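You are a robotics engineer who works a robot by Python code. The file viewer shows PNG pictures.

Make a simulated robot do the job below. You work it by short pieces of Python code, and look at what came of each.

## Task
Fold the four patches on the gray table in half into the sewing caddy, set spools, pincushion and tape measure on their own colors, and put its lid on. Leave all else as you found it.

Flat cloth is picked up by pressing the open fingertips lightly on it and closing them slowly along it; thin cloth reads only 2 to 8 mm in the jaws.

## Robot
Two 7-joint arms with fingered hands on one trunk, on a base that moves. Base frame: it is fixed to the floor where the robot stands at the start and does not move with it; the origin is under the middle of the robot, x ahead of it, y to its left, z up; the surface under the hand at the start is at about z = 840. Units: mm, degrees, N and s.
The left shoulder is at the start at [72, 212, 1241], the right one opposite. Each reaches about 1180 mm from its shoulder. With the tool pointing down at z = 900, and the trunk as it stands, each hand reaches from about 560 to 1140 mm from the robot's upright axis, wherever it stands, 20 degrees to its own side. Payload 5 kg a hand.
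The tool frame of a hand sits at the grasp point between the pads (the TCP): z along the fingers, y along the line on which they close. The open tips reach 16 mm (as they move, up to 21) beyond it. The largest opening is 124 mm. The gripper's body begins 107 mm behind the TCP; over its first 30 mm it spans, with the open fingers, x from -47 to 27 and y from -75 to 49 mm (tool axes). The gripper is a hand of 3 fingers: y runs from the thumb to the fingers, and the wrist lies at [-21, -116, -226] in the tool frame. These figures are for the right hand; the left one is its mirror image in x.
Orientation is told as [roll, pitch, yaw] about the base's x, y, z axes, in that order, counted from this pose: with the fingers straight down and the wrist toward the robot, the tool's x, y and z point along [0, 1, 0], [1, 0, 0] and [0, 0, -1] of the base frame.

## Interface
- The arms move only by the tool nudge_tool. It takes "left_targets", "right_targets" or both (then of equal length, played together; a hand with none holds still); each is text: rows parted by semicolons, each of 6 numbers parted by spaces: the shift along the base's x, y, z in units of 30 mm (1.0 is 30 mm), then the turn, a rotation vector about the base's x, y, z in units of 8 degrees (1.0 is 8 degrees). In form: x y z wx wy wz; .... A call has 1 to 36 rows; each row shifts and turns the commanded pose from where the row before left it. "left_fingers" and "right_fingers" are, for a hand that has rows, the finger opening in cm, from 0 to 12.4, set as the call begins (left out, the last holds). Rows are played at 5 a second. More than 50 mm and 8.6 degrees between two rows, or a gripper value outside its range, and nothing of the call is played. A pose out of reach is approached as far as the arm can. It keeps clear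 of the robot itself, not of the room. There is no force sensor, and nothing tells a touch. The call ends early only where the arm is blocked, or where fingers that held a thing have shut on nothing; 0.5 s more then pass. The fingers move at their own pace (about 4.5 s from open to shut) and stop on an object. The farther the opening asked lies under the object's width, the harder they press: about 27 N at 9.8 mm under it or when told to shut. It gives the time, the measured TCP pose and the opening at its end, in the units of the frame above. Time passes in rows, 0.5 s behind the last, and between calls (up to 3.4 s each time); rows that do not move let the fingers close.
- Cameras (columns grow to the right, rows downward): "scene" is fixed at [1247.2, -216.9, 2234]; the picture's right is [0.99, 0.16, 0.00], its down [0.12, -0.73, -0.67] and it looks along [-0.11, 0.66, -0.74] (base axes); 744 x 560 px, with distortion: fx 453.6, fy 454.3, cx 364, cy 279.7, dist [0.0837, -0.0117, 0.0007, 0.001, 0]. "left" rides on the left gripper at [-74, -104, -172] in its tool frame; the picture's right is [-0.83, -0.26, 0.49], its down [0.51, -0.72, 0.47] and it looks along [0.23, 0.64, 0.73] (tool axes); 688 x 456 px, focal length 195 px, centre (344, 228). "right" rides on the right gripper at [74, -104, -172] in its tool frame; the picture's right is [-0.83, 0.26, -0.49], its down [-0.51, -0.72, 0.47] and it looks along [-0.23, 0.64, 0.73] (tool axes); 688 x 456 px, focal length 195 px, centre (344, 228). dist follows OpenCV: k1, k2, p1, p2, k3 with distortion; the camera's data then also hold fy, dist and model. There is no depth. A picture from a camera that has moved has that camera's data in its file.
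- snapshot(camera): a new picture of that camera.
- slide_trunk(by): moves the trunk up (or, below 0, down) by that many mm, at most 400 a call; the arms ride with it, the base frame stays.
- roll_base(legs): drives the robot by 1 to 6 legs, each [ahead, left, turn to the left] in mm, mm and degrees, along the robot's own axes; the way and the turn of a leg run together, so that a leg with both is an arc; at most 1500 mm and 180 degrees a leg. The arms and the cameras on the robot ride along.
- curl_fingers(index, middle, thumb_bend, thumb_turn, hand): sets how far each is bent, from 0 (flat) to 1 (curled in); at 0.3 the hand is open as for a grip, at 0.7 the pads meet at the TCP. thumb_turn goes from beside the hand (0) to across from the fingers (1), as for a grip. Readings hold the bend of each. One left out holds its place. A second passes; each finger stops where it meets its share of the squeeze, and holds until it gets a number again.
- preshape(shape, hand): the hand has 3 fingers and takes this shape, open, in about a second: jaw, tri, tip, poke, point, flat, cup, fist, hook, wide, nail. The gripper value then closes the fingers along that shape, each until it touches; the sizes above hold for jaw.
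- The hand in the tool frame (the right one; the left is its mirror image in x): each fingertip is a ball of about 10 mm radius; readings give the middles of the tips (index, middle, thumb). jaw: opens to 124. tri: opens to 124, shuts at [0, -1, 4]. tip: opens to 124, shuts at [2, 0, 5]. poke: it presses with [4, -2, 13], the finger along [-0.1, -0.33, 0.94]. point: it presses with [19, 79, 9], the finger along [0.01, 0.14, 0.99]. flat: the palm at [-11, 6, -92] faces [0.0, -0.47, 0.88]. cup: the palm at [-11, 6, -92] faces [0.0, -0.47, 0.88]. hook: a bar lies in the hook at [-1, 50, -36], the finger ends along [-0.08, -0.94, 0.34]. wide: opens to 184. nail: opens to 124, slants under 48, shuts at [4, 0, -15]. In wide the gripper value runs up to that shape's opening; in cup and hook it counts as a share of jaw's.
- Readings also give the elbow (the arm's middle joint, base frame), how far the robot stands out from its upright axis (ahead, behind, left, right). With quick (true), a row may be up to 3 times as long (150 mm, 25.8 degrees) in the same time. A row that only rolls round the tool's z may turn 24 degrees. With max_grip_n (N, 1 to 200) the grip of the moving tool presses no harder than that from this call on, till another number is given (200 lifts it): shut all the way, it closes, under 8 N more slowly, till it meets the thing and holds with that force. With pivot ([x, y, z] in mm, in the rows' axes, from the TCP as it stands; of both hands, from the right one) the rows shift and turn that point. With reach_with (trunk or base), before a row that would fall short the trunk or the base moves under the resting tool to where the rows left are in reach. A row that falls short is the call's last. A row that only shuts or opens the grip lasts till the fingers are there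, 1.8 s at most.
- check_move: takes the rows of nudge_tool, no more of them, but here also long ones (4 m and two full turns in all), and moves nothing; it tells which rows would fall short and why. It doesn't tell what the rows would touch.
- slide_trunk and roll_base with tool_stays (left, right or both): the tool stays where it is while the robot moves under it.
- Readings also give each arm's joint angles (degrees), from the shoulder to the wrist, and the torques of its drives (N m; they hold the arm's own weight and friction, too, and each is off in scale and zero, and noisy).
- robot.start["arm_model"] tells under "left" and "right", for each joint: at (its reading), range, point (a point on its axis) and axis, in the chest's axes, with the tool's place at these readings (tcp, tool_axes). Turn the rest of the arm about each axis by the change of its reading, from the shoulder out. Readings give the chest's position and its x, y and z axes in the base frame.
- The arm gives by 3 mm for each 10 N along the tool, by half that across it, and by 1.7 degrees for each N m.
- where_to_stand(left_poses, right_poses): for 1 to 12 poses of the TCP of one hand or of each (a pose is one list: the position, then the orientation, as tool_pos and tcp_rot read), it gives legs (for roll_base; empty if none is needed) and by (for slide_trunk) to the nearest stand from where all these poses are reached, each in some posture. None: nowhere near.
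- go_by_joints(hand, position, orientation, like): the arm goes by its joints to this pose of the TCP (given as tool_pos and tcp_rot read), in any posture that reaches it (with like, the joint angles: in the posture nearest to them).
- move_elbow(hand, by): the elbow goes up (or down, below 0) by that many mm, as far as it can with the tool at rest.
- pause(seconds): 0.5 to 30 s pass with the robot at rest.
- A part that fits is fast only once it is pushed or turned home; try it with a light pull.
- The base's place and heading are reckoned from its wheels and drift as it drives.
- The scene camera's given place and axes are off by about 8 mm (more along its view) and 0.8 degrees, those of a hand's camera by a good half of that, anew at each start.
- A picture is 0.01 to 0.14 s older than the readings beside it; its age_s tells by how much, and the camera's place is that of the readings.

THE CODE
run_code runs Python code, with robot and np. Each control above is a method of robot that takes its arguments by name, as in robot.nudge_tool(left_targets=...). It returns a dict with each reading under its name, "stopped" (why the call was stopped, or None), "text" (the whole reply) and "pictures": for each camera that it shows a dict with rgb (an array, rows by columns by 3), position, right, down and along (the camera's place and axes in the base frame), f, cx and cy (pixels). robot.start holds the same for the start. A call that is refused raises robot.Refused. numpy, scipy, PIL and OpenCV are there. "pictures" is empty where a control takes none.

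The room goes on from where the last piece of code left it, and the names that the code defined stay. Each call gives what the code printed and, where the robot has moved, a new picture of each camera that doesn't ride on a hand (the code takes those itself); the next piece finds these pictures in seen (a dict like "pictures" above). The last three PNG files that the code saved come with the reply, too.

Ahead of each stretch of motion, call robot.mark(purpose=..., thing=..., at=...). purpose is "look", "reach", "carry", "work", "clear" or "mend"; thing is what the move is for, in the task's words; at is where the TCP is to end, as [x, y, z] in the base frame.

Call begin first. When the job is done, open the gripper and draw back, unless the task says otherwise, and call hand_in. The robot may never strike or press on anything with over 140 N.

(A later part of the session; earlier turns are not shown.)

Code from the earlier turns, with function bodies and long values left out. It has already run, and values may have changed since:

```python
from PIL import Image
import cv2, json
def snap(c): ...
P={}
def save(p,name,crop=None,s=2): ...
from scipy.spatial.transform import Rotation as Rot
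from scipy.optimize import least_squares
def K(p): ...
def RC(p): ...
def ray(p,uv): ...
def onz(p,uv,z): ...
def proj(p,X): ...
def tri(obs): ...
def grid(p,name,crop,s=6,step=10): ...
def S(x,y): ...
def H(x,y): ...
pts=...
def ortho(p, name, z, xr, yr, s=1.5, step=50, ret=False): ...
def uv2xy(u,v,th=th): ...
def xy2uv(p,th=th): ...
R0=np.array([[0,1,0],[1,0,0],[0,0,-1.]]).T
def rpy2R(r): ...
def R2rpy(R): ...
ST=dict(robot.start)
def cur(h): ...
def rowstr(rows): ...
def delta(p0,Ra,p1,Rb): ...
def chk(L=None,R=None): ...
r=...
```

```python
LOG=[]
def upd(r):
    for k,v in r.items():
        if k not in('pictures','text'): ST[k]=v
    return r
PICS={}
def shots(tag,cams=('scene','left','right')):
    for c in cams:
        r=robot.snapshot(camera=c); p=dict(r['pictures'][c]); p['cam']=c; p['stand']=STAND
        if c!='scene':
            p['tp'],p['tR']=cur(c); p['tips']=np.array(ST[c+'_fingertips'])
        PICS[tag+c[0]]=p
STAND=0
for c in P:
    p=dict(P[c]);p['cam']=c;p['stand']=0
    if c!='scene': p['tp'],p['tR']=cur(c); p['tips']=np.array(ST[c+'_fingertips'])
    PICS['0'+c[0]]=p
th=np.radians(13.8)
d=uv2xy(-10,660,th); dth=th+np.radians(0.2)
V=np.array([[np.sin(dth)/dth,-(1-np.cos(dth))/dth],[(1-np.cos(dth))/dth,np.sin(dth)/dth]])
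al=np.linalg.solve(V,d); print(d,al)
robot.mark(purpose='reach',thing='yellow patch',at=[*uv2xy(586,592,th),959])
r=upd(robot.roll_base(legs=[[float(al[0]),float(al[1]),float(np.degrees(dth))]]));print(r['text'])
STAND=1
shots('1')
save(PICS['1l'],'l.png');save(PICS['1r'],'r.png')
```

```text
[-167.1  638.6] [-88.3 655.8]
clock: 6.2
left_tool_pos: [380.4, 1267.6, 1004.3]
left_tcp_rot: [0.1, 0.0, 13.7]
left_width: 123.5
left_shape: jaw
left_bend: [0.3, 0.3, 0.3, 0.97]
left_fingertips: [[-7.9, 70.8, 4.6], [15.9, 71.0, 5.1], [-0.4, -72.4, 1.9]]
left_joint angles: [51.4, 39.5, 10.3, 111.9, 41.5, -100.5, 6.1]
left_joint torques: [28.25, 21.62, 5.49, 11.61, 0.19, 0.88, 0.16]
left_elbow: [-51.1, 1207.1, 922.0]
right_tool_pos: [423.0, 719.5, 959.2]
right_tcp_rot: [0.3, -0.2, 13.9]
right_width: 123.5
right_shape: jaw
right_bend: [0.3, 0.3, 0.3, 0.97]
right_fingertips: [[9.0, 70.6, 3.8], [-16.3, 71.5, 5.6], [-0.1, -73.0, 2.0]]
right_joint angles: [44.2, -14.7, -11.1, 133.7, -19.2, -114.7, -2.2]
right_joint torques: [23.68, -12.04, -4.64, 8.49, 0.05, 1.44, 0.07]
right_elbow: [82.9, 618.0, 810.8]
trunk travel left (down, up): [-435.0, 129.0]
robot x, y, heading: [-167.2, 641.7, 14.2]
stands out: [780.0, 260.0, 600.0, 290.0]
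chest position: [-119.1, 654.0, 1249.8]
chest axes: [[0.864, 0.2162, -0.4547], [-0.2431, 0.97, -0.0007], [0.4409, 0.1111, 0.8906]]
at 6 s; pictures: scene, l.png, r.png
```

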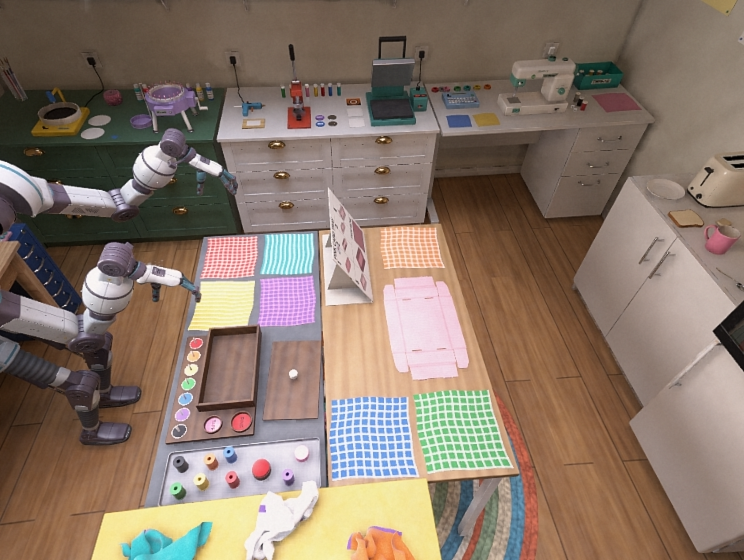

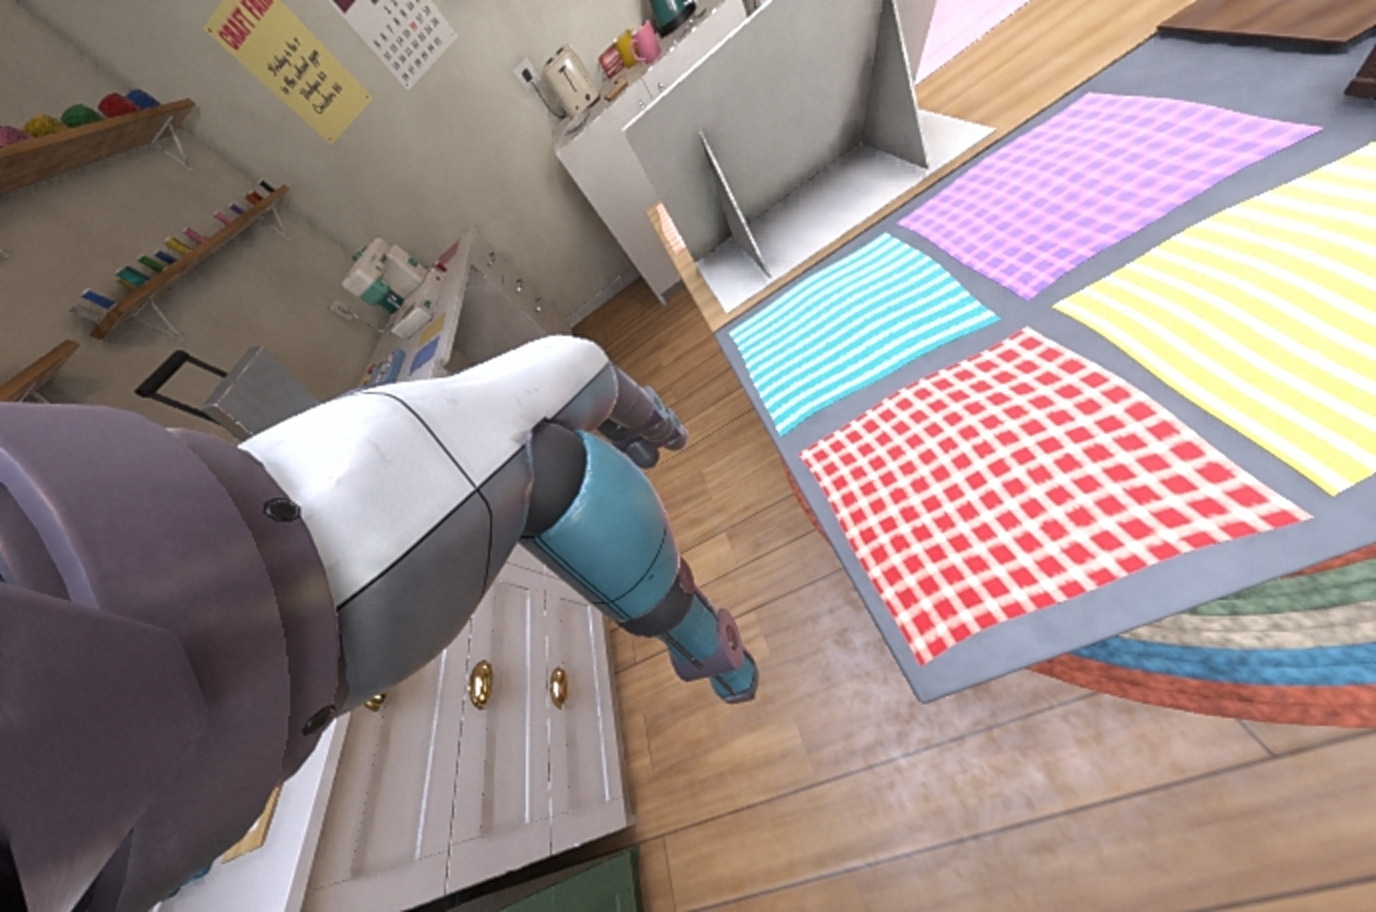

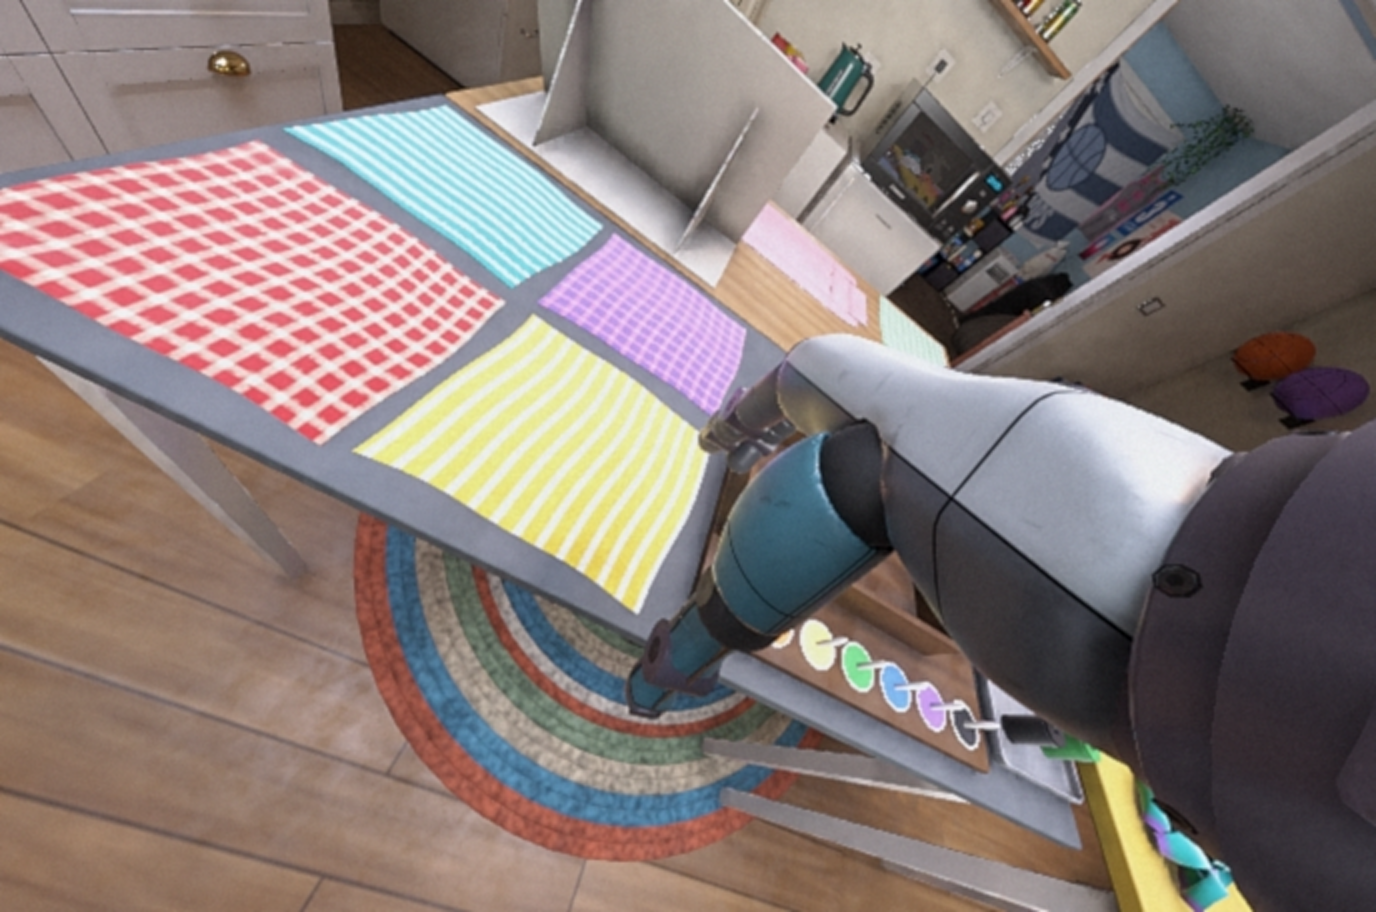

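```python
OBS={}
def ob(tag,**kw):
    for k,v in kw.items(): OBS[(tag,k)]=np.array(v,float)
for k,v in pts.items():
    for c,u in zip('slr',v):
        if u is not None and k not in('knob','pins','tape'): OBS[(('1s' if c=='s' else '0'+c),k)]=u
ob('1l',redNL=H(921,665),redFL=H(799,454),redFR=H(1027,326),redNR=H(1313,518),tealNL=H(780,434),tealFL=H(729,331),tealFR=H(888,233),tealNR=H(1001,319),
 purNL=H(1029,299),purFL=H(898,222),purFR=H(1091,93),purNR=H(1323,128),yelNL=H(1336,495),yelFL=H(1054,305),tabNL=H(921,701),lidFL=H(1157,27),lidNL=H(1336,43),cardR=H(995,129),cardL=H(727,312))
ob('1r',redFL=H(263,141),redFR=H(505,301),redNR=H(318,445),tealNL=H(285,129),tealFL=H(448,106),tealFR=H(602,228),tealNR=H(511,287),purNL=H(538,301),purFL=H(615,233),purFR=H(746,328),yelNL=H(354,450),yelFL=H(535,314),yelNR=H(637,613),basecornerNear=H(989,768),blackdisc=H(965,725),purpledisc=H(932,706),bluedisc=H(896,687),greendisc=H(857,666),yellowdisc=H(818,646),tabNR=H(1079,846),cardR=H(715,289),cardL=H(476,106))
ob('1s',redNL=S(311,73),redFL=S(510,65),redFR=S(497,224),redNR=S(280,235),tealNL=S(541,56),tealFL=S(735,54),tealFR=S(729,212),tealNR=S(519,217),yelNL=S(281,245),yelFL=S(499,242),yelFR=S(471,420),purNL=S(520,236),purFL=S(733,224),purFR=S(740,409),purNR=S(513,425),tabNL=S(293,68),lidFL=S(764,483),lidNL=S(569,488),cardR=S(783,340),cardL=S(768,58),purpledisc=S(210,777),bluedisc=S(222,714),greendisc=S(234,655),yellowdisc=S(244,598),boxFL=S(517,420),yelNR=(188,330.5),boxNL=(211,328.5),orangedisc=(193.3,356.5),reddisc=(196,343.5))
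ob('0l',purpledisc=H(1028,713),bluedisc=H(959,765),greendisc=H(893,815),yellowdisc=H(828,864),boxFL=H(554,664),boxNL=H(609,902),purNL=H(419,843),tealNR=H(401,860),yelFL=H(422,860),redFR=H(403,884))
def montage(tag,name,keys=None,r=9,s=8,fit=None):
    ks=[k for (t,k) in OBS if t==tag and (keys is None or k in keys)]
    im=np.asarray(PICS[tag]['rgb']).astype(np.uint8);T=[]
    for k in ks:
        u=OBS[(tag,k)];n=2*r*s
        M=np.array([[1/s,0,u[0]-r],[0,1/s,u[1]-r]])
        t=cv2.warpAffine(im,M,(n,n),flags=cv2.INTER_CUBIC|cv2.WARP_INVERSE_MAP)
        cv2.drawMarker(t,(r*s,r*s),(0,255,0),cv2.MARKER_CROSS,14,1);cv2.putText(t,k,(2,12),0,0.45,(255,255,255),1);cv2.putText(t,k,(2,n-4),0,0.45,(0,0,0),1);T.append(t)
    c=9
    while len(T)%c:T.append(np.zeros_like(T[0]))
    out=np.vstack([np.hstack(T[i:i+c]) for i in range(0,len(T),c)])
    if name: Image.fromarray(out).save(name)
    return out
montage('1s','s.png');Image.fromarray(np.vstack([montage('1l',None),montage('0l',None)])).save('l.png');Image.fromarray(np.vstack([montage('1r',None),montage('0r',None)])).save('r.png')
```

```text
at 6 s; pictures: s.png, l.png, r.png
```

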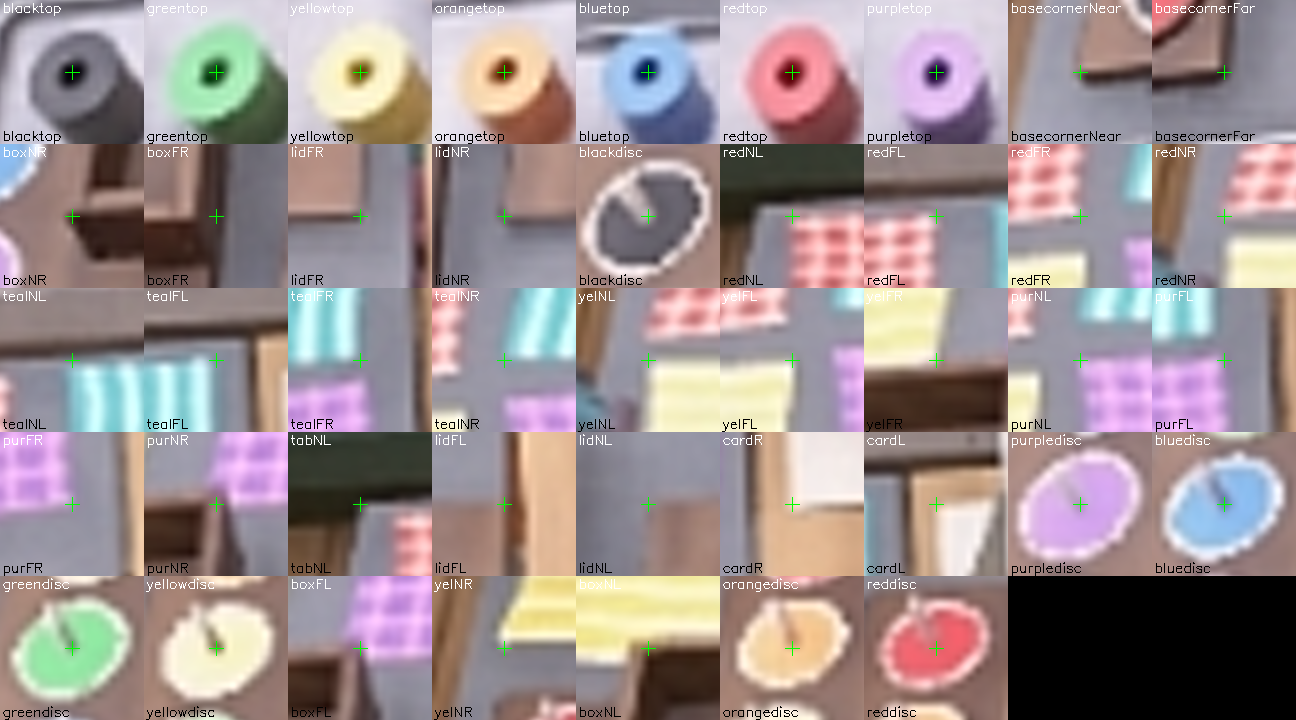

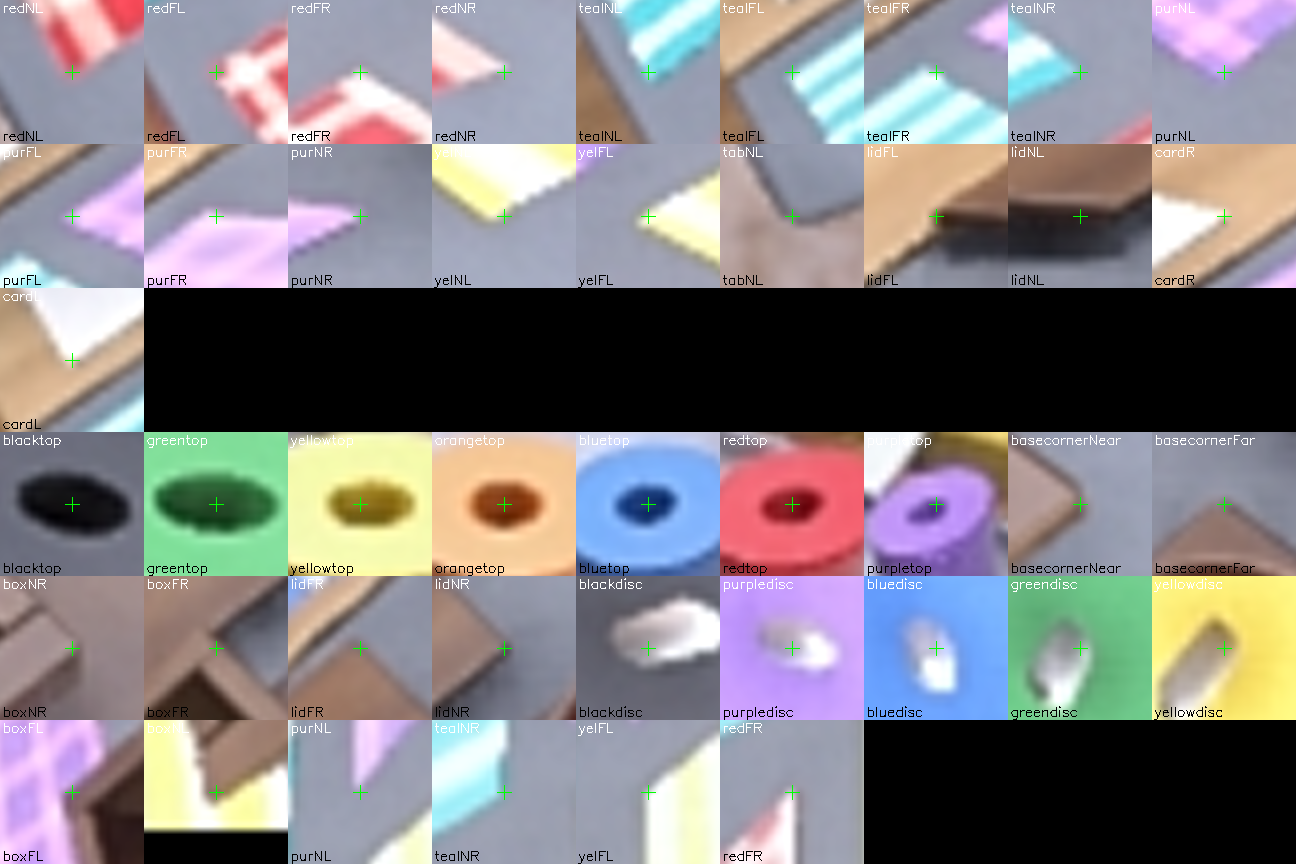

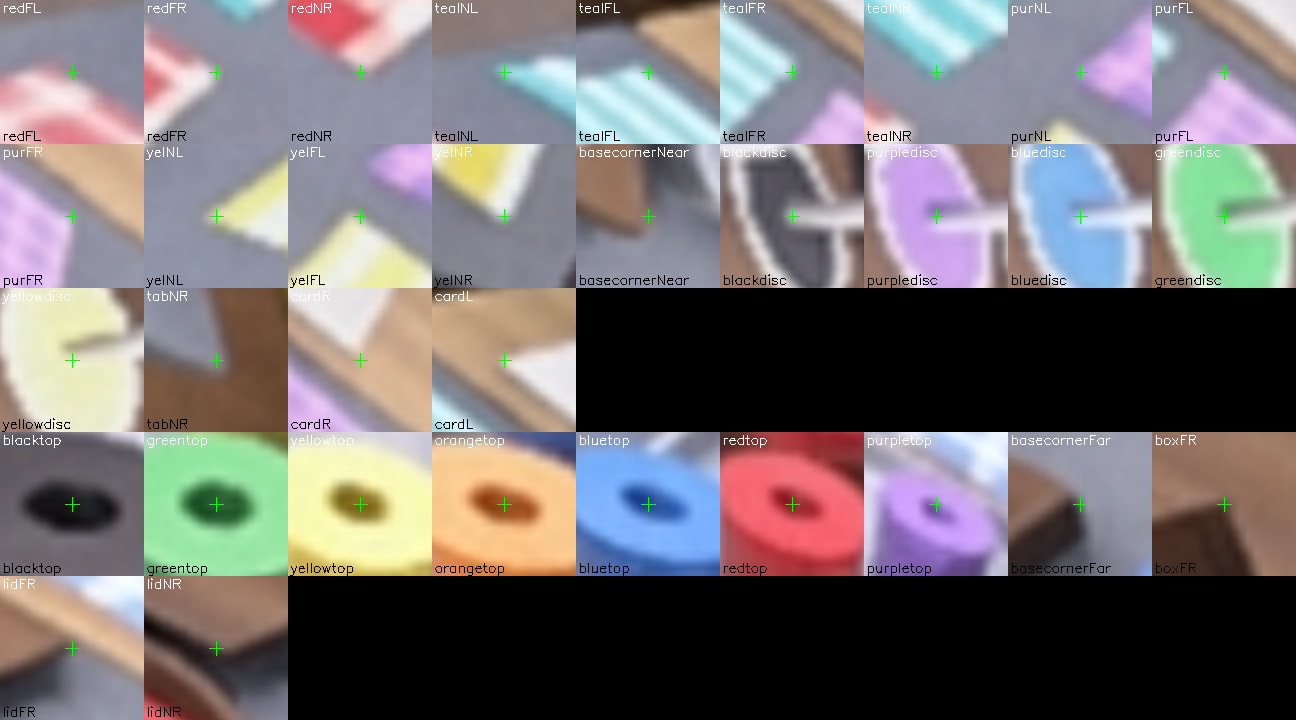

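```python
def adj(tag,**kw):
    for k,v in kw.items(): OBS[(tag,k)]=OBS[(tag,k)]+np.array(v)/8
del OBS[('1s','yelFR')]
adj('1s',boxNR=(4,-5),boxFR=(-5,-3),lidFR=(0,-2),lidNR=(3,3),tealFL=(-3,0),tealFR=(-3,0),purFR=(-2,2),lidFL=(0,-3),lidNL=(3,0),tabNL=(0,3),cardL=(2,-2),boxFL=(-3,0),yelNR=(-3,-6),boxNL=(-12,-5),yelFL=(3,2),orangedisc=(0,-4),reddisc=(0,-2),bluedisc=(0,-2),blackdisc=(-2,0))
adj('1l',tealFR=(-12,-3),purFL=(-5,2),purFR=(-8,-5),yelNL=(-6,6),yelFL=(-8,2),tabNL=(3,6),lidFL=(3,-6),lidNL=(15,-6),redFR=(-6,0),cardR=(3,0))
adj('0l',yellowtop=(10,0),purpletop=(-8,7),boxNR=(7,0),boxFR=(-10,-12),lidFR=(-8,-2),blackdisc=(-14,-8),purpledisc=(-12,-8),bluedisc=(-10,-12),greendisc=(-2,-8),yellowdisc=(-2,-10),boxFL=(0,8),boxNL=(-5,10),tealNR=(0,-2),bluetop=(-2,0))
adj('1r',redFL=(-15,-5),redNR=(0,-2),tealNL=(-8,-5),tealFL=(0,-4),tealFR=(5,-4),tealNR=(8,0),purFR=(0,5),yelNL=(-5,0),yelFL=(-5,-3),basecornerNear=(-6,17),blackdisc=(4,3),purpledisc=(4,3),bluedisc=(3,2),greendisc=(4,4),yellowdisc=(3,-11),tabNR=(5,10),cardR=(0,-6),cardL=(-3,0))
adj('0r',yellowtop=(-2,-2),bluetop=(5,-2),redtop=(3,-2),purpletop=(3,5),boxFR=(3,0),lidFR=(12,-15),lidNR=(10,5))
ob('0l',purNR=H(560,718)); del OBS[('0l','purNR')]
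GROUP={}
for k in set(k for t,k in OBS):
    if k[:-2] in('red','teal','pur','yel'): GROUP[k]='cloth'
    elif k.endswith('disc'): GROUP[k]='disc'
    elif k.endswith('top'): GROUP[k]='sptop'
    elif k.startswith('box'): GROUP[k]='rim'
    elif k.startswith('lid'): GROUP[k]='lid'
    elif k.startswith('tab'): GROUP[k]='table'
    elif k.startswith('basec'): GROUP[k]='board'
CAL=dict(scene=np.zeros(6),left=np.zeros(6),right=np.zeros(6),stand={},pic={})
REF=1
def corr(p,cal=None,tag=None):
    cal=cal or CAL
    q=dict(p);Rc=RC(p);c=cal[p['cam']]
    pos=np.array(p['position'],float)+Rc.T@c[:3]
    Rn=Rot.from_rotvec(np.radians(c[3:])).as_matrix()@Rc
    if p['cam']!='scene':
        if tag in cal['pic']:
            e=cal['pic'][tag];Q=Rot.from_rotvec(np.radians(e[3:])).as_matrix()
            pos=p['tp']+Q@(pos-p['tp'])+e[:3];Rn=Rn@Q.T
        if p['stand'] in cal['stand']:
            s=cal['stand'][p['stand']];Q=Rot.from_euler('z',s[2],degrees=True).as_matrix();c0=np.array([0,300,0.])
            pos=c0+Q@(pos-c0)+np.r_[s[:2],0];Rn=Rn@Q.T
    q['position']=pos;q['right'],q['down'],q['along']=Rn
    return q
def C(tag): return corr(PICS[tag],tag=tag)
PT={}
def fproj(p,X):
    c=(X-p['position'])@np.array([p['right'],p['down'],p['along']]).T
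    x=c[:,0]/c[:,2];y=c[:,1]/c[:,2]
    if 'dist' in p:
        d=p['dist'];r2=x*x+y*y;k=1+d[0]*r2+d[1]*r2*r2
        x,y=x*k+2*d[2]*x*y+d[3]*(r2+2*x*x),y*k+d[2]*(r2+2*y*y)+2*d[3]*x*y
    return np.stack([x*p['f']+p['cx'],y*p.get('fy',p['f'])+p['cy']],1)
ZPRIOR={}
def BA(verbose=True):
    names=sorted(set(k for t,k in OBS));cnt={k:sum(1 for t,kk in OBS if kk==k) for k in names}
    names=[k for k in names if cnt[k]>1 or k in GROUP]
    tags=sorted(set(t for t,k in OBS));htags=[t for t in tags if PICS[t]['cam']!='scene']
    stands=sorted(set(PICS[t]['stand'] for t in htags)-{REF});groups=sorted(set(GROUP[k] for k in names if k in GROUP))
    X0=[]
    for k in names:
        o=[(C(t),OBS[(t,k)]) for t in tags if (t,k) in OBS]
        X0.append(PT[k] if k in PT else tri(o)[0] if len(o)>1 else onz(*o[0],825))
    X0=np.array(X0);gi=[(i,groups.index(GROUP[k])) for i,k in enumerate(names) if k in GROUP]
    gi=np.array(gi)
    g0=[X0[gi[gi[:,1]==j,0],2].mean() for j in range(len(groups))]
    x0=np.r_[CAL['scene'],CAL['left'],CAL['right'],np.zeros(3*len(stands)+6*len(htags)),g0,X0.ravel()]
    idx={t:[i for i,k in enumerate(names) if (t,k) in OBS] for t in tags};U={t:np.array([OBS[(t,names[i])] for i in idx[t]]) for t in tags}
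    def un(x):
        cal=dict(scene=x[:6],left=x[6:12],right=x[12:18],stand={},pic={});n=18
        for s in stands: cal['stand'][s]=x[n:n+3];n+=3
        for t in htags: cal['pic'][t]=x[n:n+6];n+=6
        g=x[n:n+len(groups)];n+=len(groups)
        return cal,g,x[n:].reshape(-1,3)
    def f(x):
        cal,g,X=un(x);r=[]
        for t in tags:
            if idx[t]:
                e=((fproj(corr(PICS[t],cal,t),X[idx[t]])-U[t])/0.5).ravel()
                r.append(np.sign(e)*np.sqrt(2*4*(np.sqrt(1+e*e/4)-1)))
        r+=[cal['scene']/[7,7,10,.6,.6,.6],cal['left']/[3,3,4,.4,.4,.4],cal['right']/[3,3,4,.4,.4,.4]]
        for s in stands:r.append(cal['stand'][s]/[15,15,1])
        for t in htags:r.append(cal['pic'][t]/[2,2,2,.2,.2,.2])
        r.append((X[gi[:,0],2]-g[gi[:,1]])/0.5)
        r.append(np.array([(g[groups.index(k)]-v[0])/v[1] for k,v in ZPRIOR.items()]))
        return np.concatenate(r)
    s=least_squares(f,x0,x_scale='jac')
    cal,g,X=un(s.x);CAL.update(cal)
    for k,x in zip(names,X):PT[k]=x
    cov=np.linalg.inv(s.jac.T@s.jac);sd=un(np.sqrt(np.diag(cov)))
    with np.printoptions(precision=2):
        print('cost',s.cost,len(s.fun)-len(x0));print(cal);print('sd',{k:sd[0][k] for k in('scene','left','right')});print(dict(zip(groups,np.round(g,1))),sd[1])
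    for t in tags:
        if idx[t]:
            e=fproj(C(t),X[idx[t]])-U[t];print(t,'rms %.2f'%np.sqrt((e**2).mean()),[(names[i],np.round(ee,1).tolist()) for i,ee in zip(idx[t],e) if abs(ee).max()>1.2])
    if verbose:
        for k in names:print(k,PT[k],xy2uv(PT[k],th))
BA()
```

```text
cost 47.07024898184472 141
{'scene': array([-7.11,  1.04, -0.36,  0.65, -0.74, -0.45]), 'left': array([-3.25, -0.65, -4.7 ,  0.46, -0.01,  0.26]), 'right': array([0.06, 1.44, 7.5 , 0.21, 0.18, 0.57]), 'stand': {0: array([-3.42, -1.62, -0.25])}, 'pic': {'0l': array([-0.17,  0.7 ,  1.22, -0.08,  0.02, -0.05]), '0r': array([ 0.11, -0.73, -0.12, -0.08,  0.12,  0.02]), '1l': array([-0.01,  0.08,  0.49, -0.  ,  0.09,  0.13]), '1r': array([ 0.64,  0.11, -1.54,  0.02, -0.03,  0.09])}}
sd {'scene': array([5.77, 5.06, 8.4 , 0.15, 0.17, 0.22]), 'left': array([2.51, 2.47, 3.  , 0.2 , 0.2 , 0.2 ]), 'right': array([2.39, 2.41, 2.89, 0.19, 0.2 , 0.21])}
{'board': np.float64(811.7), 'cloth': np.float64(801.8), 'disc': np.float64(817.1), 'lid': np.float64(809.2), 'rim': np.float64(857.2), 'sptop': np.float64(854.0), 'table': np.float64(798.3)} [3.45 3.51 3.39 3.46 3.34 3.26 5.18]
0l rms 0.26 []
0r rms 0.35 [('lidFR', [-1.2, 0.7])]
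1l rms 0.23 []
1r rms 0.28 []
1s rms 0.34 [('boxFR', [-1.5, 0.2]), ('lidNL', [1.3, -0.5])]
basecornerFar [807.7 327.5 811.6] [862.5 125.3]
basecornerNear [548.4 265.5 811.8] [595.9 127. ]
blackdisc [575.6 305.9 817.1] [632.  159.8]
blacktop [629.9 205.5 854. ] [660.7  49.4]
bluedisc [550.  412.2 817.2] [632.4 269.1]
bluetop [764.5 250.9 854. ] [802.3  61.3]
boxFL [713.5 710.7 857.2] [862.4 520. ]
boxFR [787.4 418.1 857.2] [864.4 218.2]
boxNL [540.2 670.9 857.2] [684.7 522.7]
boxNR [612.1 374.3 857.2] [683.7 217.5]
cardL [ 826.8 1283.4  804.2] [1109.  1049.2]
cardR [926.6 878.5 803.2] [1109.4  632.1]
greendisc [536.6 464.8 816.9] [632.  323.4]
greentop [653.9 134.6 854. ] [667.1 -25.3]
lidFL [945.2 707.9 809.3] [1086.8  462. ]
lidFR [1000.1  409.7  809.4] [1068.9  159.4]
lidNL [772.4 677.9 809.2] [911.8 474.1]
lidNR [822.8 379.2 809. ] [889.5 172. ]
orangedisc [510.4 570.8 817.1] [631.8 432.5]
orangetop [715.6 224.1 854. ] [748.4  46.9]
purFL [ 840.8 1029.1  801.8] [1062.   798.8]
purFR [901.7 791.9 801.8] [1064.6  554. ]
purNL [625.5 975.9 802.1] [840.2 798.6]
purNR [687.8 739.5 801.8] [844.4 554.1]
purpledisc [562.6 358.9 817.2] [632.  214.3]
purpletop [955.2 212.8 854.2] [978.4 -21.2]
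redFL [ 536.4 1229.3  801.8] [ 814.2 1065.9]
redFR [595.1 992.2 801.9] [814.5 821.6]
redNL [ 321.3 1180.   801.9] [ 593.5 1069.3]
redNR [378.5 942.1 801.8] [592.3 824.6]
reddisc [498.5 623.6 817.1] [632.9 486.7]
redtop [796.7 183.7 854.1] [817.5 -11.7]
tabNL [ 297.6 1187.8  798.3] [ 572.3 1082.6]
tabNR [568.9  84.  798.3] [572.5 -54.1]
tealFL [ 784.9 1285.9  801.9] [1069.  1061.6]
tealFR [ 832.1 1045.7  801.7] [1057.5  817.1]
tealNL [ 567.5 1245.6  801.9] [ 848.3 1074.3]
tealNR [ 616.4 1003.5  801.7] [838.  827.5]
yelFL [608.5 965.3 801.9] [821.2 792.3]
yelNL [389.2 926.5 801.9] [599. 807.]
yelNR [435.3 686.  801.8] [586.4 562.4]
yellowdisc [524.1 518.5 817.2] [632.7 378.5]
yellowtop [710.  166.5 854.1] [729.2  -7.7]
at 6 s; pictures: none, as the robot has not moved
```

```python
def W(u,v,z): return np.r_[uv2xy(u,v,th),z]
def U(p): return np.r_[xy2uv(p,th),p[2]]
def orthoT(p,name,z,ur,vr,s=2,step=50,marks=(),raw=False):
    q=dict(p);Q=Rot.from_euler('z',-th).as_matrix()
    q['position']=Q@p['position']
    for k in('right','down','along'):q[k]=Q@p[k]
    im=ortho(q,None,z,ur,vr,s,step,ret='raw' if raw else True)
    for m in marks: cv2.drawMarker(im,(int(round((vr[1]-m[1])*s)),int(round((ur[1]-m[0])*s))),(0,255,0),cv2.MARKER_TILTED_CROSS,10,1)
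    if name:Image.fromarray(im).save(name)
    return im
for t,n in(('1s','s.png'),('1l','l.png'),('1r','r.png')): orthoT(C(t),n,802,(560,1100),(500,1100),1.8)
```

```text
at 6 s; pictures: s.png, l.png, r.png
```

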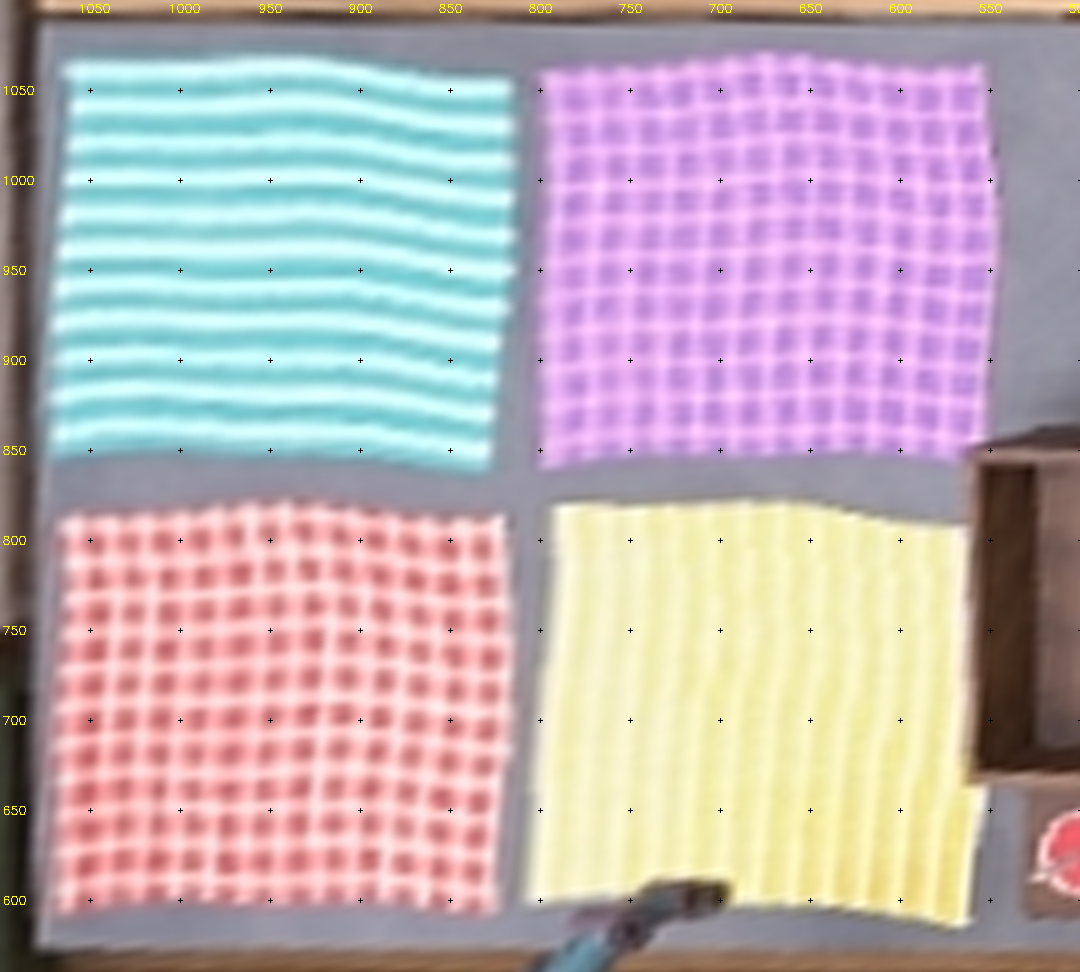

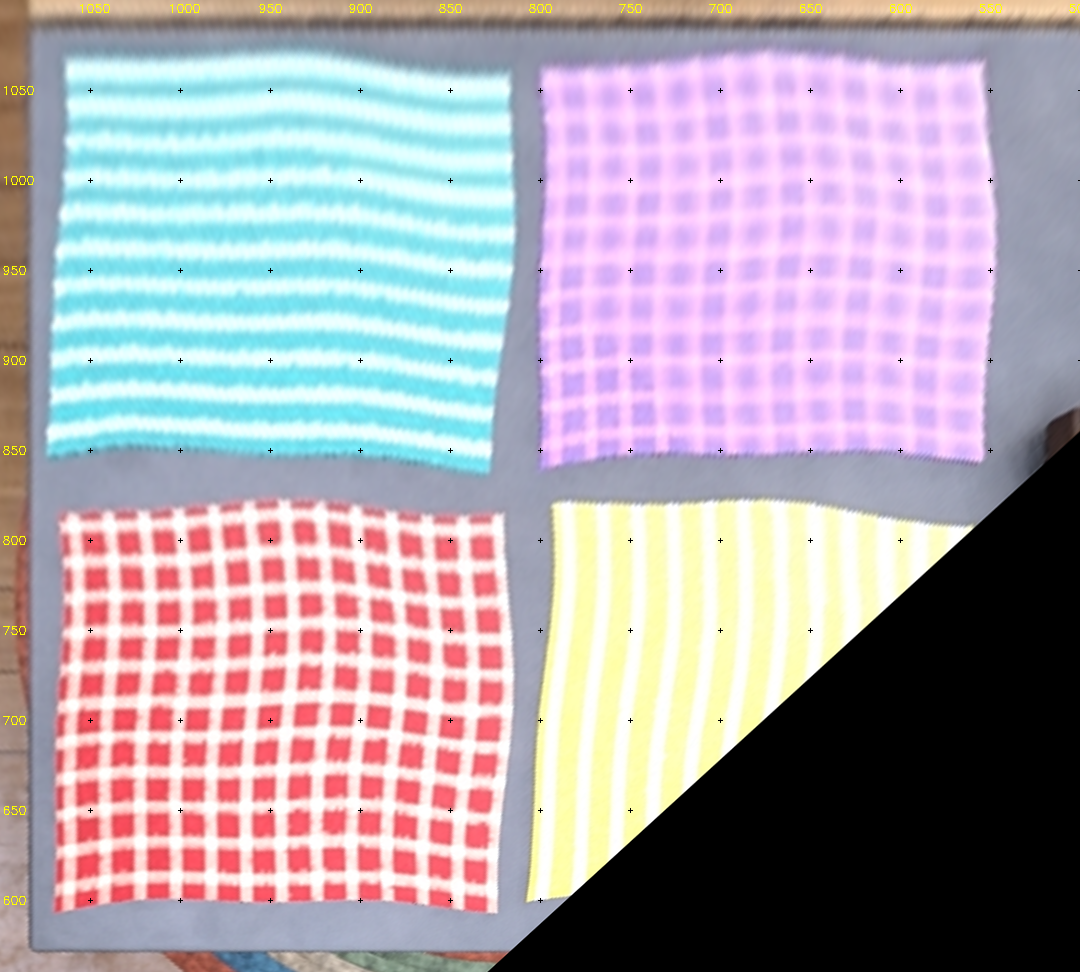

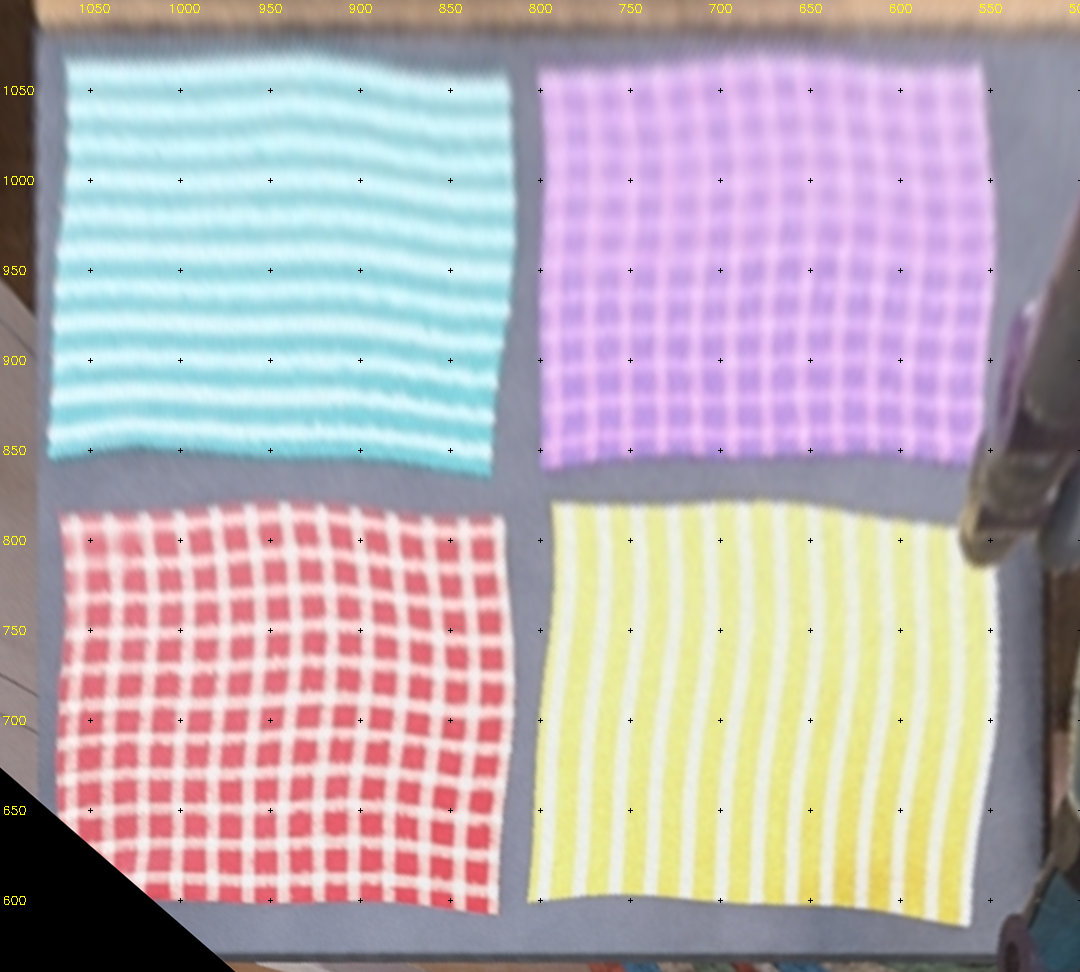

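```python
from scipy.spatial.transform import Slerp
from scipy.interpolate import PchipInterpolator, CubicSpline
TH=np.degrees(th)
def RT(yaw=0,pitch=0,roll=0): return Rot.from_euler('z',TH+yaw,degrees=True).as_matrix()@rpy2R([roll,pitch,0])
CMD={h:cur(h) for h in('left','right')}
def sync(h=None):
    for k in([h] if h else['left','right']): CMD[k]=cur(k)
def play(paths,fingers=None,quiet=False,dry=False,**kw):
    # paths: hand -> list of (pos,R), one per row
    a={}
    for h,L in paths.items():
        p,Ra=CMD[h];rows=[]
        for q,Rb in L: rows.append(delta(p,Ra,q,Rb));p,Ra=q,Rb
        a[h+'_targets']=rowstr(rows)
    if dry: return robot.check_move(**a)['text'].split('\nleft finger')[0].split('\nright finger')[0]
    for h,w in(fingers or{}).items(): a[h+'_fingers']=w/10
    r=upd(robot.nudge_tool(**a,**kw))
    for h,L in paths.items(): CMD[h]=(np.array(L[-1][0],float),L[-1][1])
    if r['stopped']: print('STOPPED',r['stopped']);print(r['text']);sync()
    elif not quiet: rep(paths.keys())
    for h in paths: LOG.append((h,ST['clock'],ST[h+'_width'],np.array(ST[h+'_fingertips']),cur(h),CMD[h],np.array(ST[h+'_joint torques']),np.array(ST[h+'_joint angles'])))
    return r
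def rep(hs=('left','right')):
    for h in hs:
        p,R=cur(h);tips=np.array(ST[h+'_fingertips'])
        print(h,'t',ST['clock'],'uvz',U(p),'err',U(p)-U(CMD[h][0]),'rot',np.degrees(Rot.from_matrix(R@CMD[h][1].T).as_rotvec()),'w',ST[h+'_width'],'tips',tips.tolist(),'tipz',(p+tips@R.T)[:,2],'\n   tq',ST[h+'_joint torques'],'q',ST[h+'_joint angles'])
def curve(h,wps,blend=30):
    # polyline through waypoints with rounded corners, returns dense arrays
    Pp=[CMD[h][0]]+[np.array(w[0],float) for w in wps];Rs=[CMD[h][1]]+[w[1] for w in wps]
    n=len(wps);sl=Slerp(np.arange(n+1),Rot.from_matrix(np.array(Rs)))
    return np.array(Pp),sl
def plan(wp,vmax=40,wmax=7.5,blend=30,vend=None,n=None):
    hs=list(wp);D={h:curve(h,wp[h]) for h in hs};m=len(wp[hs[0]])
    seg=np.array([max(max(np.linalg.norm(D[h][0][i+1]-D[h][0][i]),np.degrees((D[h][1](i+1)*D[h][1](i).inv()).magnitude())*vmax/wmax) for h in hs) for i in range(m)])+1e-6
    s=np.r_[0,np.cumsum(seg)];L=s[-1]
    if n is None: n=max(2,int(np.ceil(L/vmax+1.5)))
    k=np.arange(n)+.5;w=np.minimum(1,np.minimum(k/1.6,(n-k)/2.0));t=np.cumsum(w)/w.sum()*L
    out={}
    for h in hs:
        Pp,sl=D[h];lin=lambda x:np.array([np.interp(x,s,Pp[:,j]) for j in range(3)])
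        res=[]
        for x in t:
            p=lin(x)
            for i in range(1,m):
                b=min(blend,seg[i-1]/2,seg[i]/2)
                if abs(x-s[i])<b:
                    a=(x-s[i]+b)/(2*b);p=(1-a)**2*lin(s[i]-b)+2*a*(1-a)*Pp[i]+a*a*lin(s[i]+b)
            res.append((p,sl(min(m,np.interp(x,s,np.arange(m+1)))).as_matrix()))
        out[h]=res
    return out
def go(fingers=None,vmax=40,wmax=7.0,blend=30,n=None,dry=False,kw={},**wp):
    pl=plan(wp,vmax,wmax,blend,n=n)
    c=play(pl,dry=True)
    if dry or 'every row' not in c: print('CHECK:',c,len(next(iter(pl.values()))));return None
    return play(pl,fingers,**kw)
robot.mark(purpose='reach',thing='yellow patch',at=W(698,578,860).tolist())
r=go(left=[(W(711,790,900),RT(-4)),(W(711,768,860),RT(-4))],right=[(W(698,578,900),RT(-4)),(W(698,578,860),RT(-4))],fingers=dict(left=50,right=50),vmax=35)
shots('2');save(PICS['2l'],'l.png');save(PICS['2r'],'r.png')
```

```text
left t 9.4 uvz [711.8 766.5 860.1] err [ 0.8 -1.5  0.1] rot [ 0.2 -0.2  0.2] w 50.0 tips [[-7.8, 34.7, 5.4], [14.5, 34.5, 5.2], [0.1, -35.8, 3.5]] tipz [854.8 855.1 856.5] 
   tq [32.23, 2.07, 4.06, 15.12, -0.17, 0.81, 0.15] q [53.1, 16.7, -24.1, 113.3, 12.3, -94.8, 25.3]
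right t 9.4 uvz [697.8 577.9 859.5] err [-0.2 -0.1 -0.5] rot [-0.1  0.1  0. ] w 50.0 tips [[8.1, 35.1, 5.1], [-16.0, 35.5, 3.7], [0.2, -35.9, 2.4]] tipz [854.3 855.8 857.2] 
   tq [29.89, -2.35, 4.35, 11.71, -0.44, 1.26, -0.01] q [50.7, 10.7, -22.8, 114.9, 2.2, -99.7, 28.4]
at 9 s; pictures: scene, l.png, r.png
```

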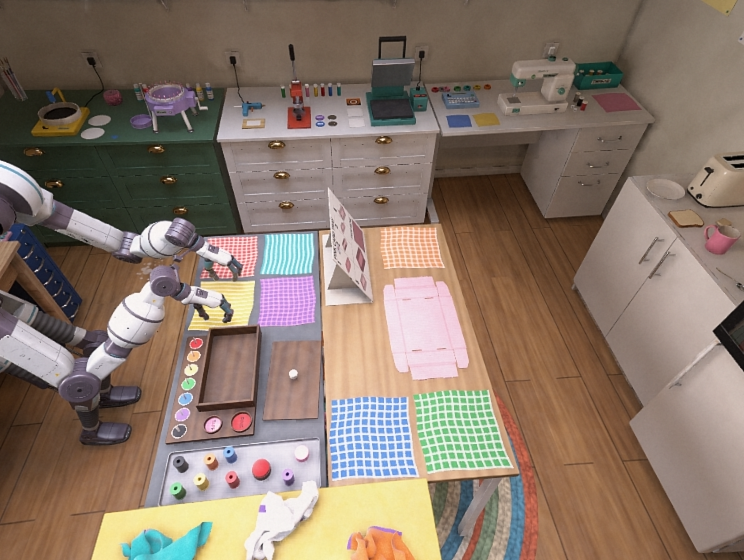

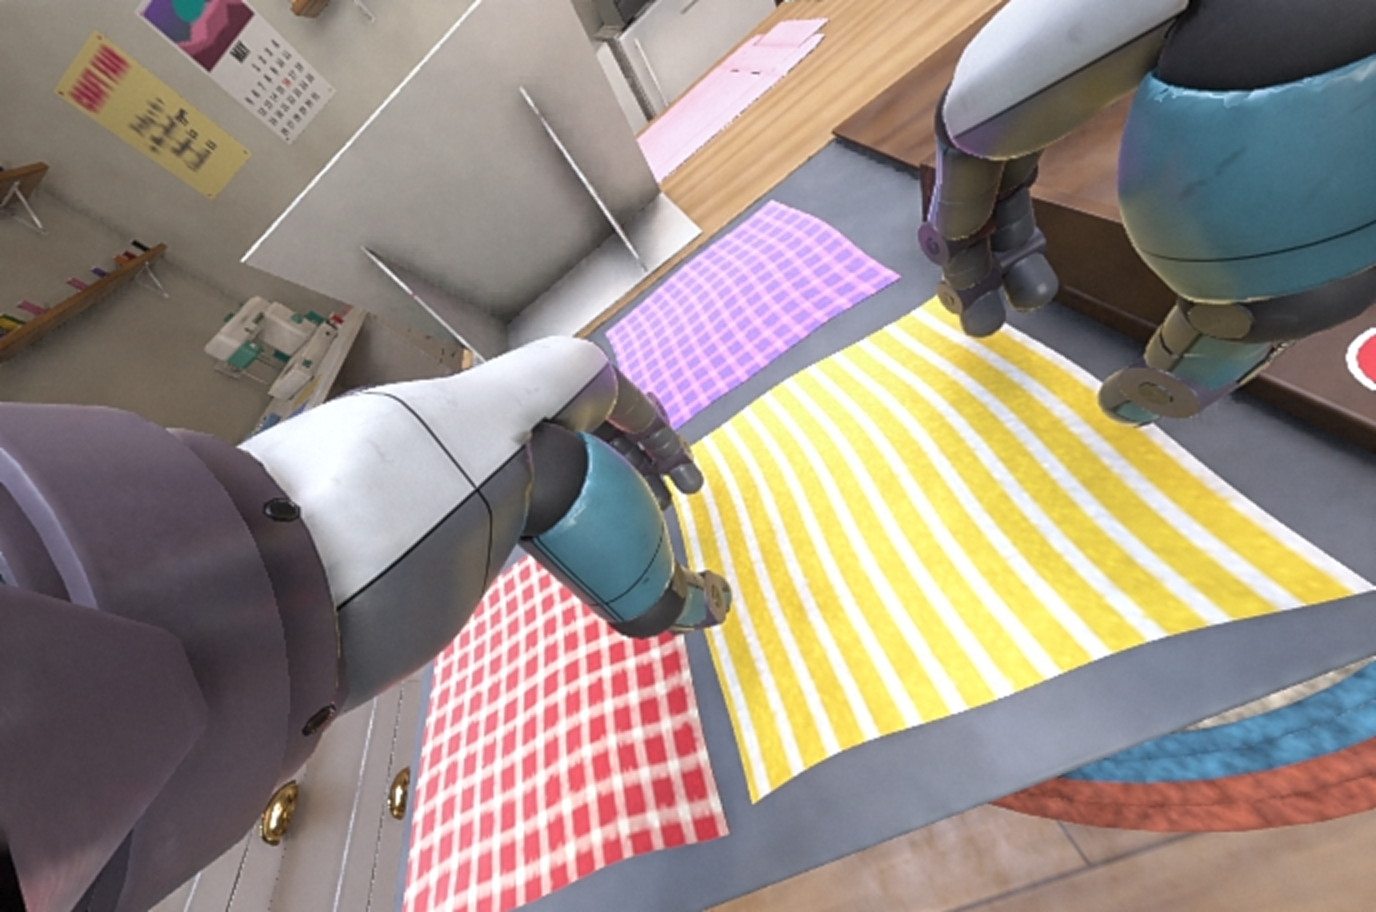

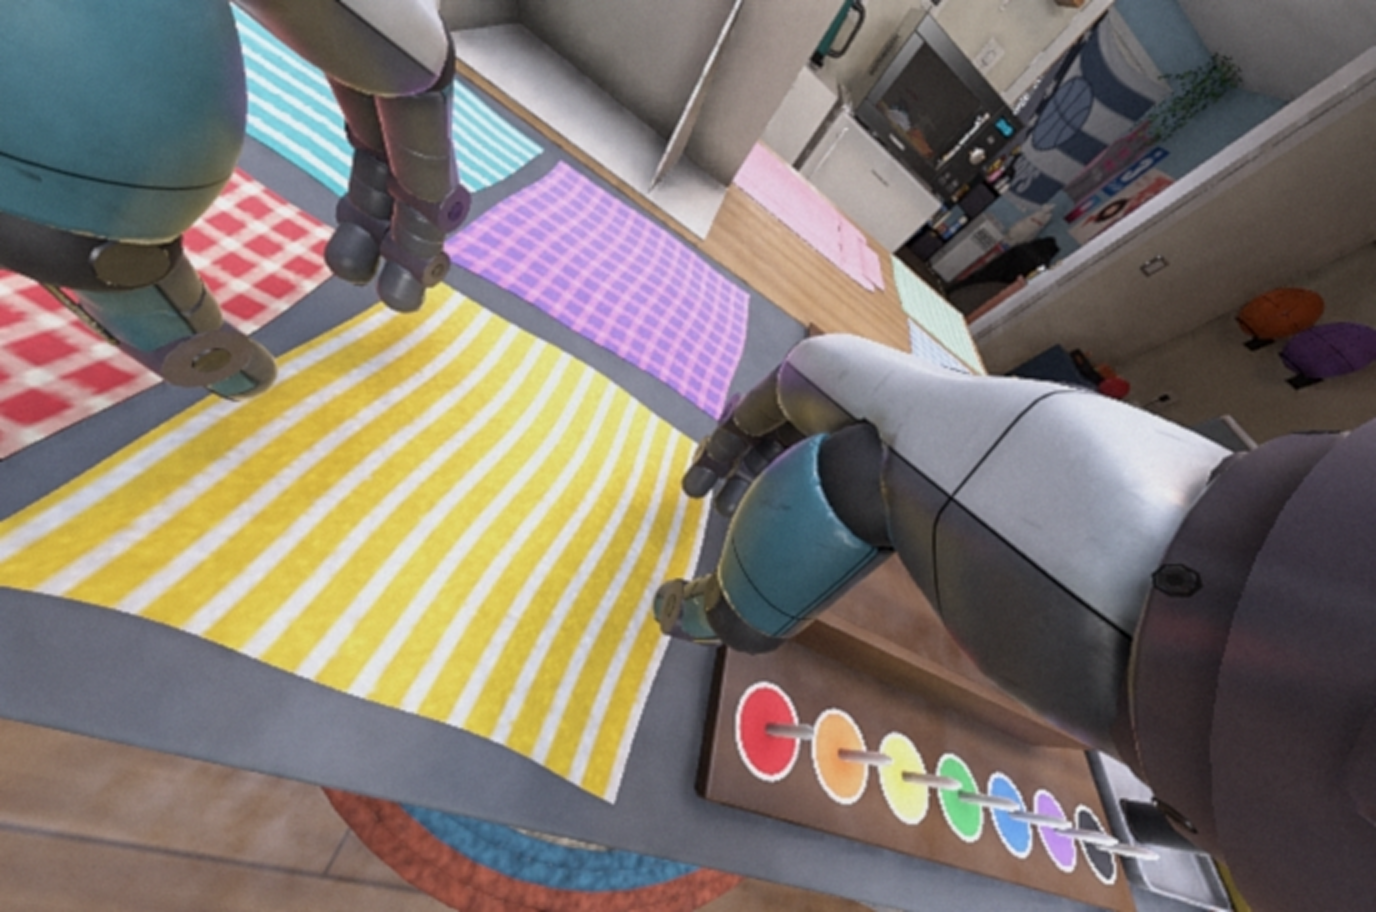

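```python
ob('2l',redNR=H(729,834),yelNL=H(754,803),purFL=H(606,333),purFR=H(771,200),purNR=H(901,277),cardR=H(701,232),lidFL=H(832,131))
ob('2r',yelNR=H(614,802),purFL=H(562,161),purFR=H(749,294),tealFR=H(543,150),cardR=H(704,240),reddisc=H(767,731),orangedisc=H(839,755),yellowdisc=H(903,778),greendisc=H(959,797),bluedisc=H(1010,814),purpledisc=H(1055,830))
ob('2l',Ri=H(982,313),Rm=H(1030,283),Li=H(686,478));ob('2r',Li=H(402,289),Lm=H(353,254),Ri=H(698,482))
Image.fromarray(np.vstack([montage('2l',None,r=18,s=4),montage('2r',None,r=18,s=4)])).save('l.png')
for t in('2l','2r'):
    for k,(tt,i) in dict(Ri=('2r',0),Rm=('2r',1),Li=('2l',0),Lm=('2l',1)).items():
        if (t,k) in OBS:
            q=PICS[tt];X=q['tp']+q['tR']@q['tips'][i];print(t,k,proj(C(t),X)[0],proj(PICS[t],X)[0],OBS[(t,k)])
    for (tt,k),u in OBS.items():
        if tt==t and k in PT: print(t,k,proj(C(t),PT[k])[0]-u)
```

```text
2l Ri [486.1 158.2] [485.7 157. ] [490.8 156.2]
2l Rm [510.9 142.4] [510.8 140.7] [514.8 141.2]
2l Li [342.8 240.6] [340.2 241.9] [342.8 238.8]
2l redNR [-3.2 -0.2]
2l yelNL [-3.2 -0.1]
2l purFL [-1.4  0.2]
2l purFR [-1.4  0.7]
2l purNR [-3.5  0.1]
2l cardR [-1.1  0.5]
2l lidFL [-2.3  1.6]
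2r Ri [347.1 240.8] [346.6 242.3] [348.8 240.8]
2r Li [199.1 149.3] [203.3 155.9] [200.8 144.2]
2r Lm [175.  134.6] [180.2 142. ] [176.2 126.8]
2r yelNR [-2.   0.4]
2r purFL [0.2 0.8]
2r purFR [-0.1  1. ]
2r tealFR [0.6 1. ]
2r cardR [-0.3  0.4]
2r reddisc [ 0.9 -0.7]
2r orangedisc [0.4 0.8]
2r yellowdisc [-0.4 -0.7]
2r greendisc [-0.3  0.3]
2r bluedisc [-0.9  0. ]
2r purpledisc [-0.8  0.2]
at 9 s; pictures: l.png
```

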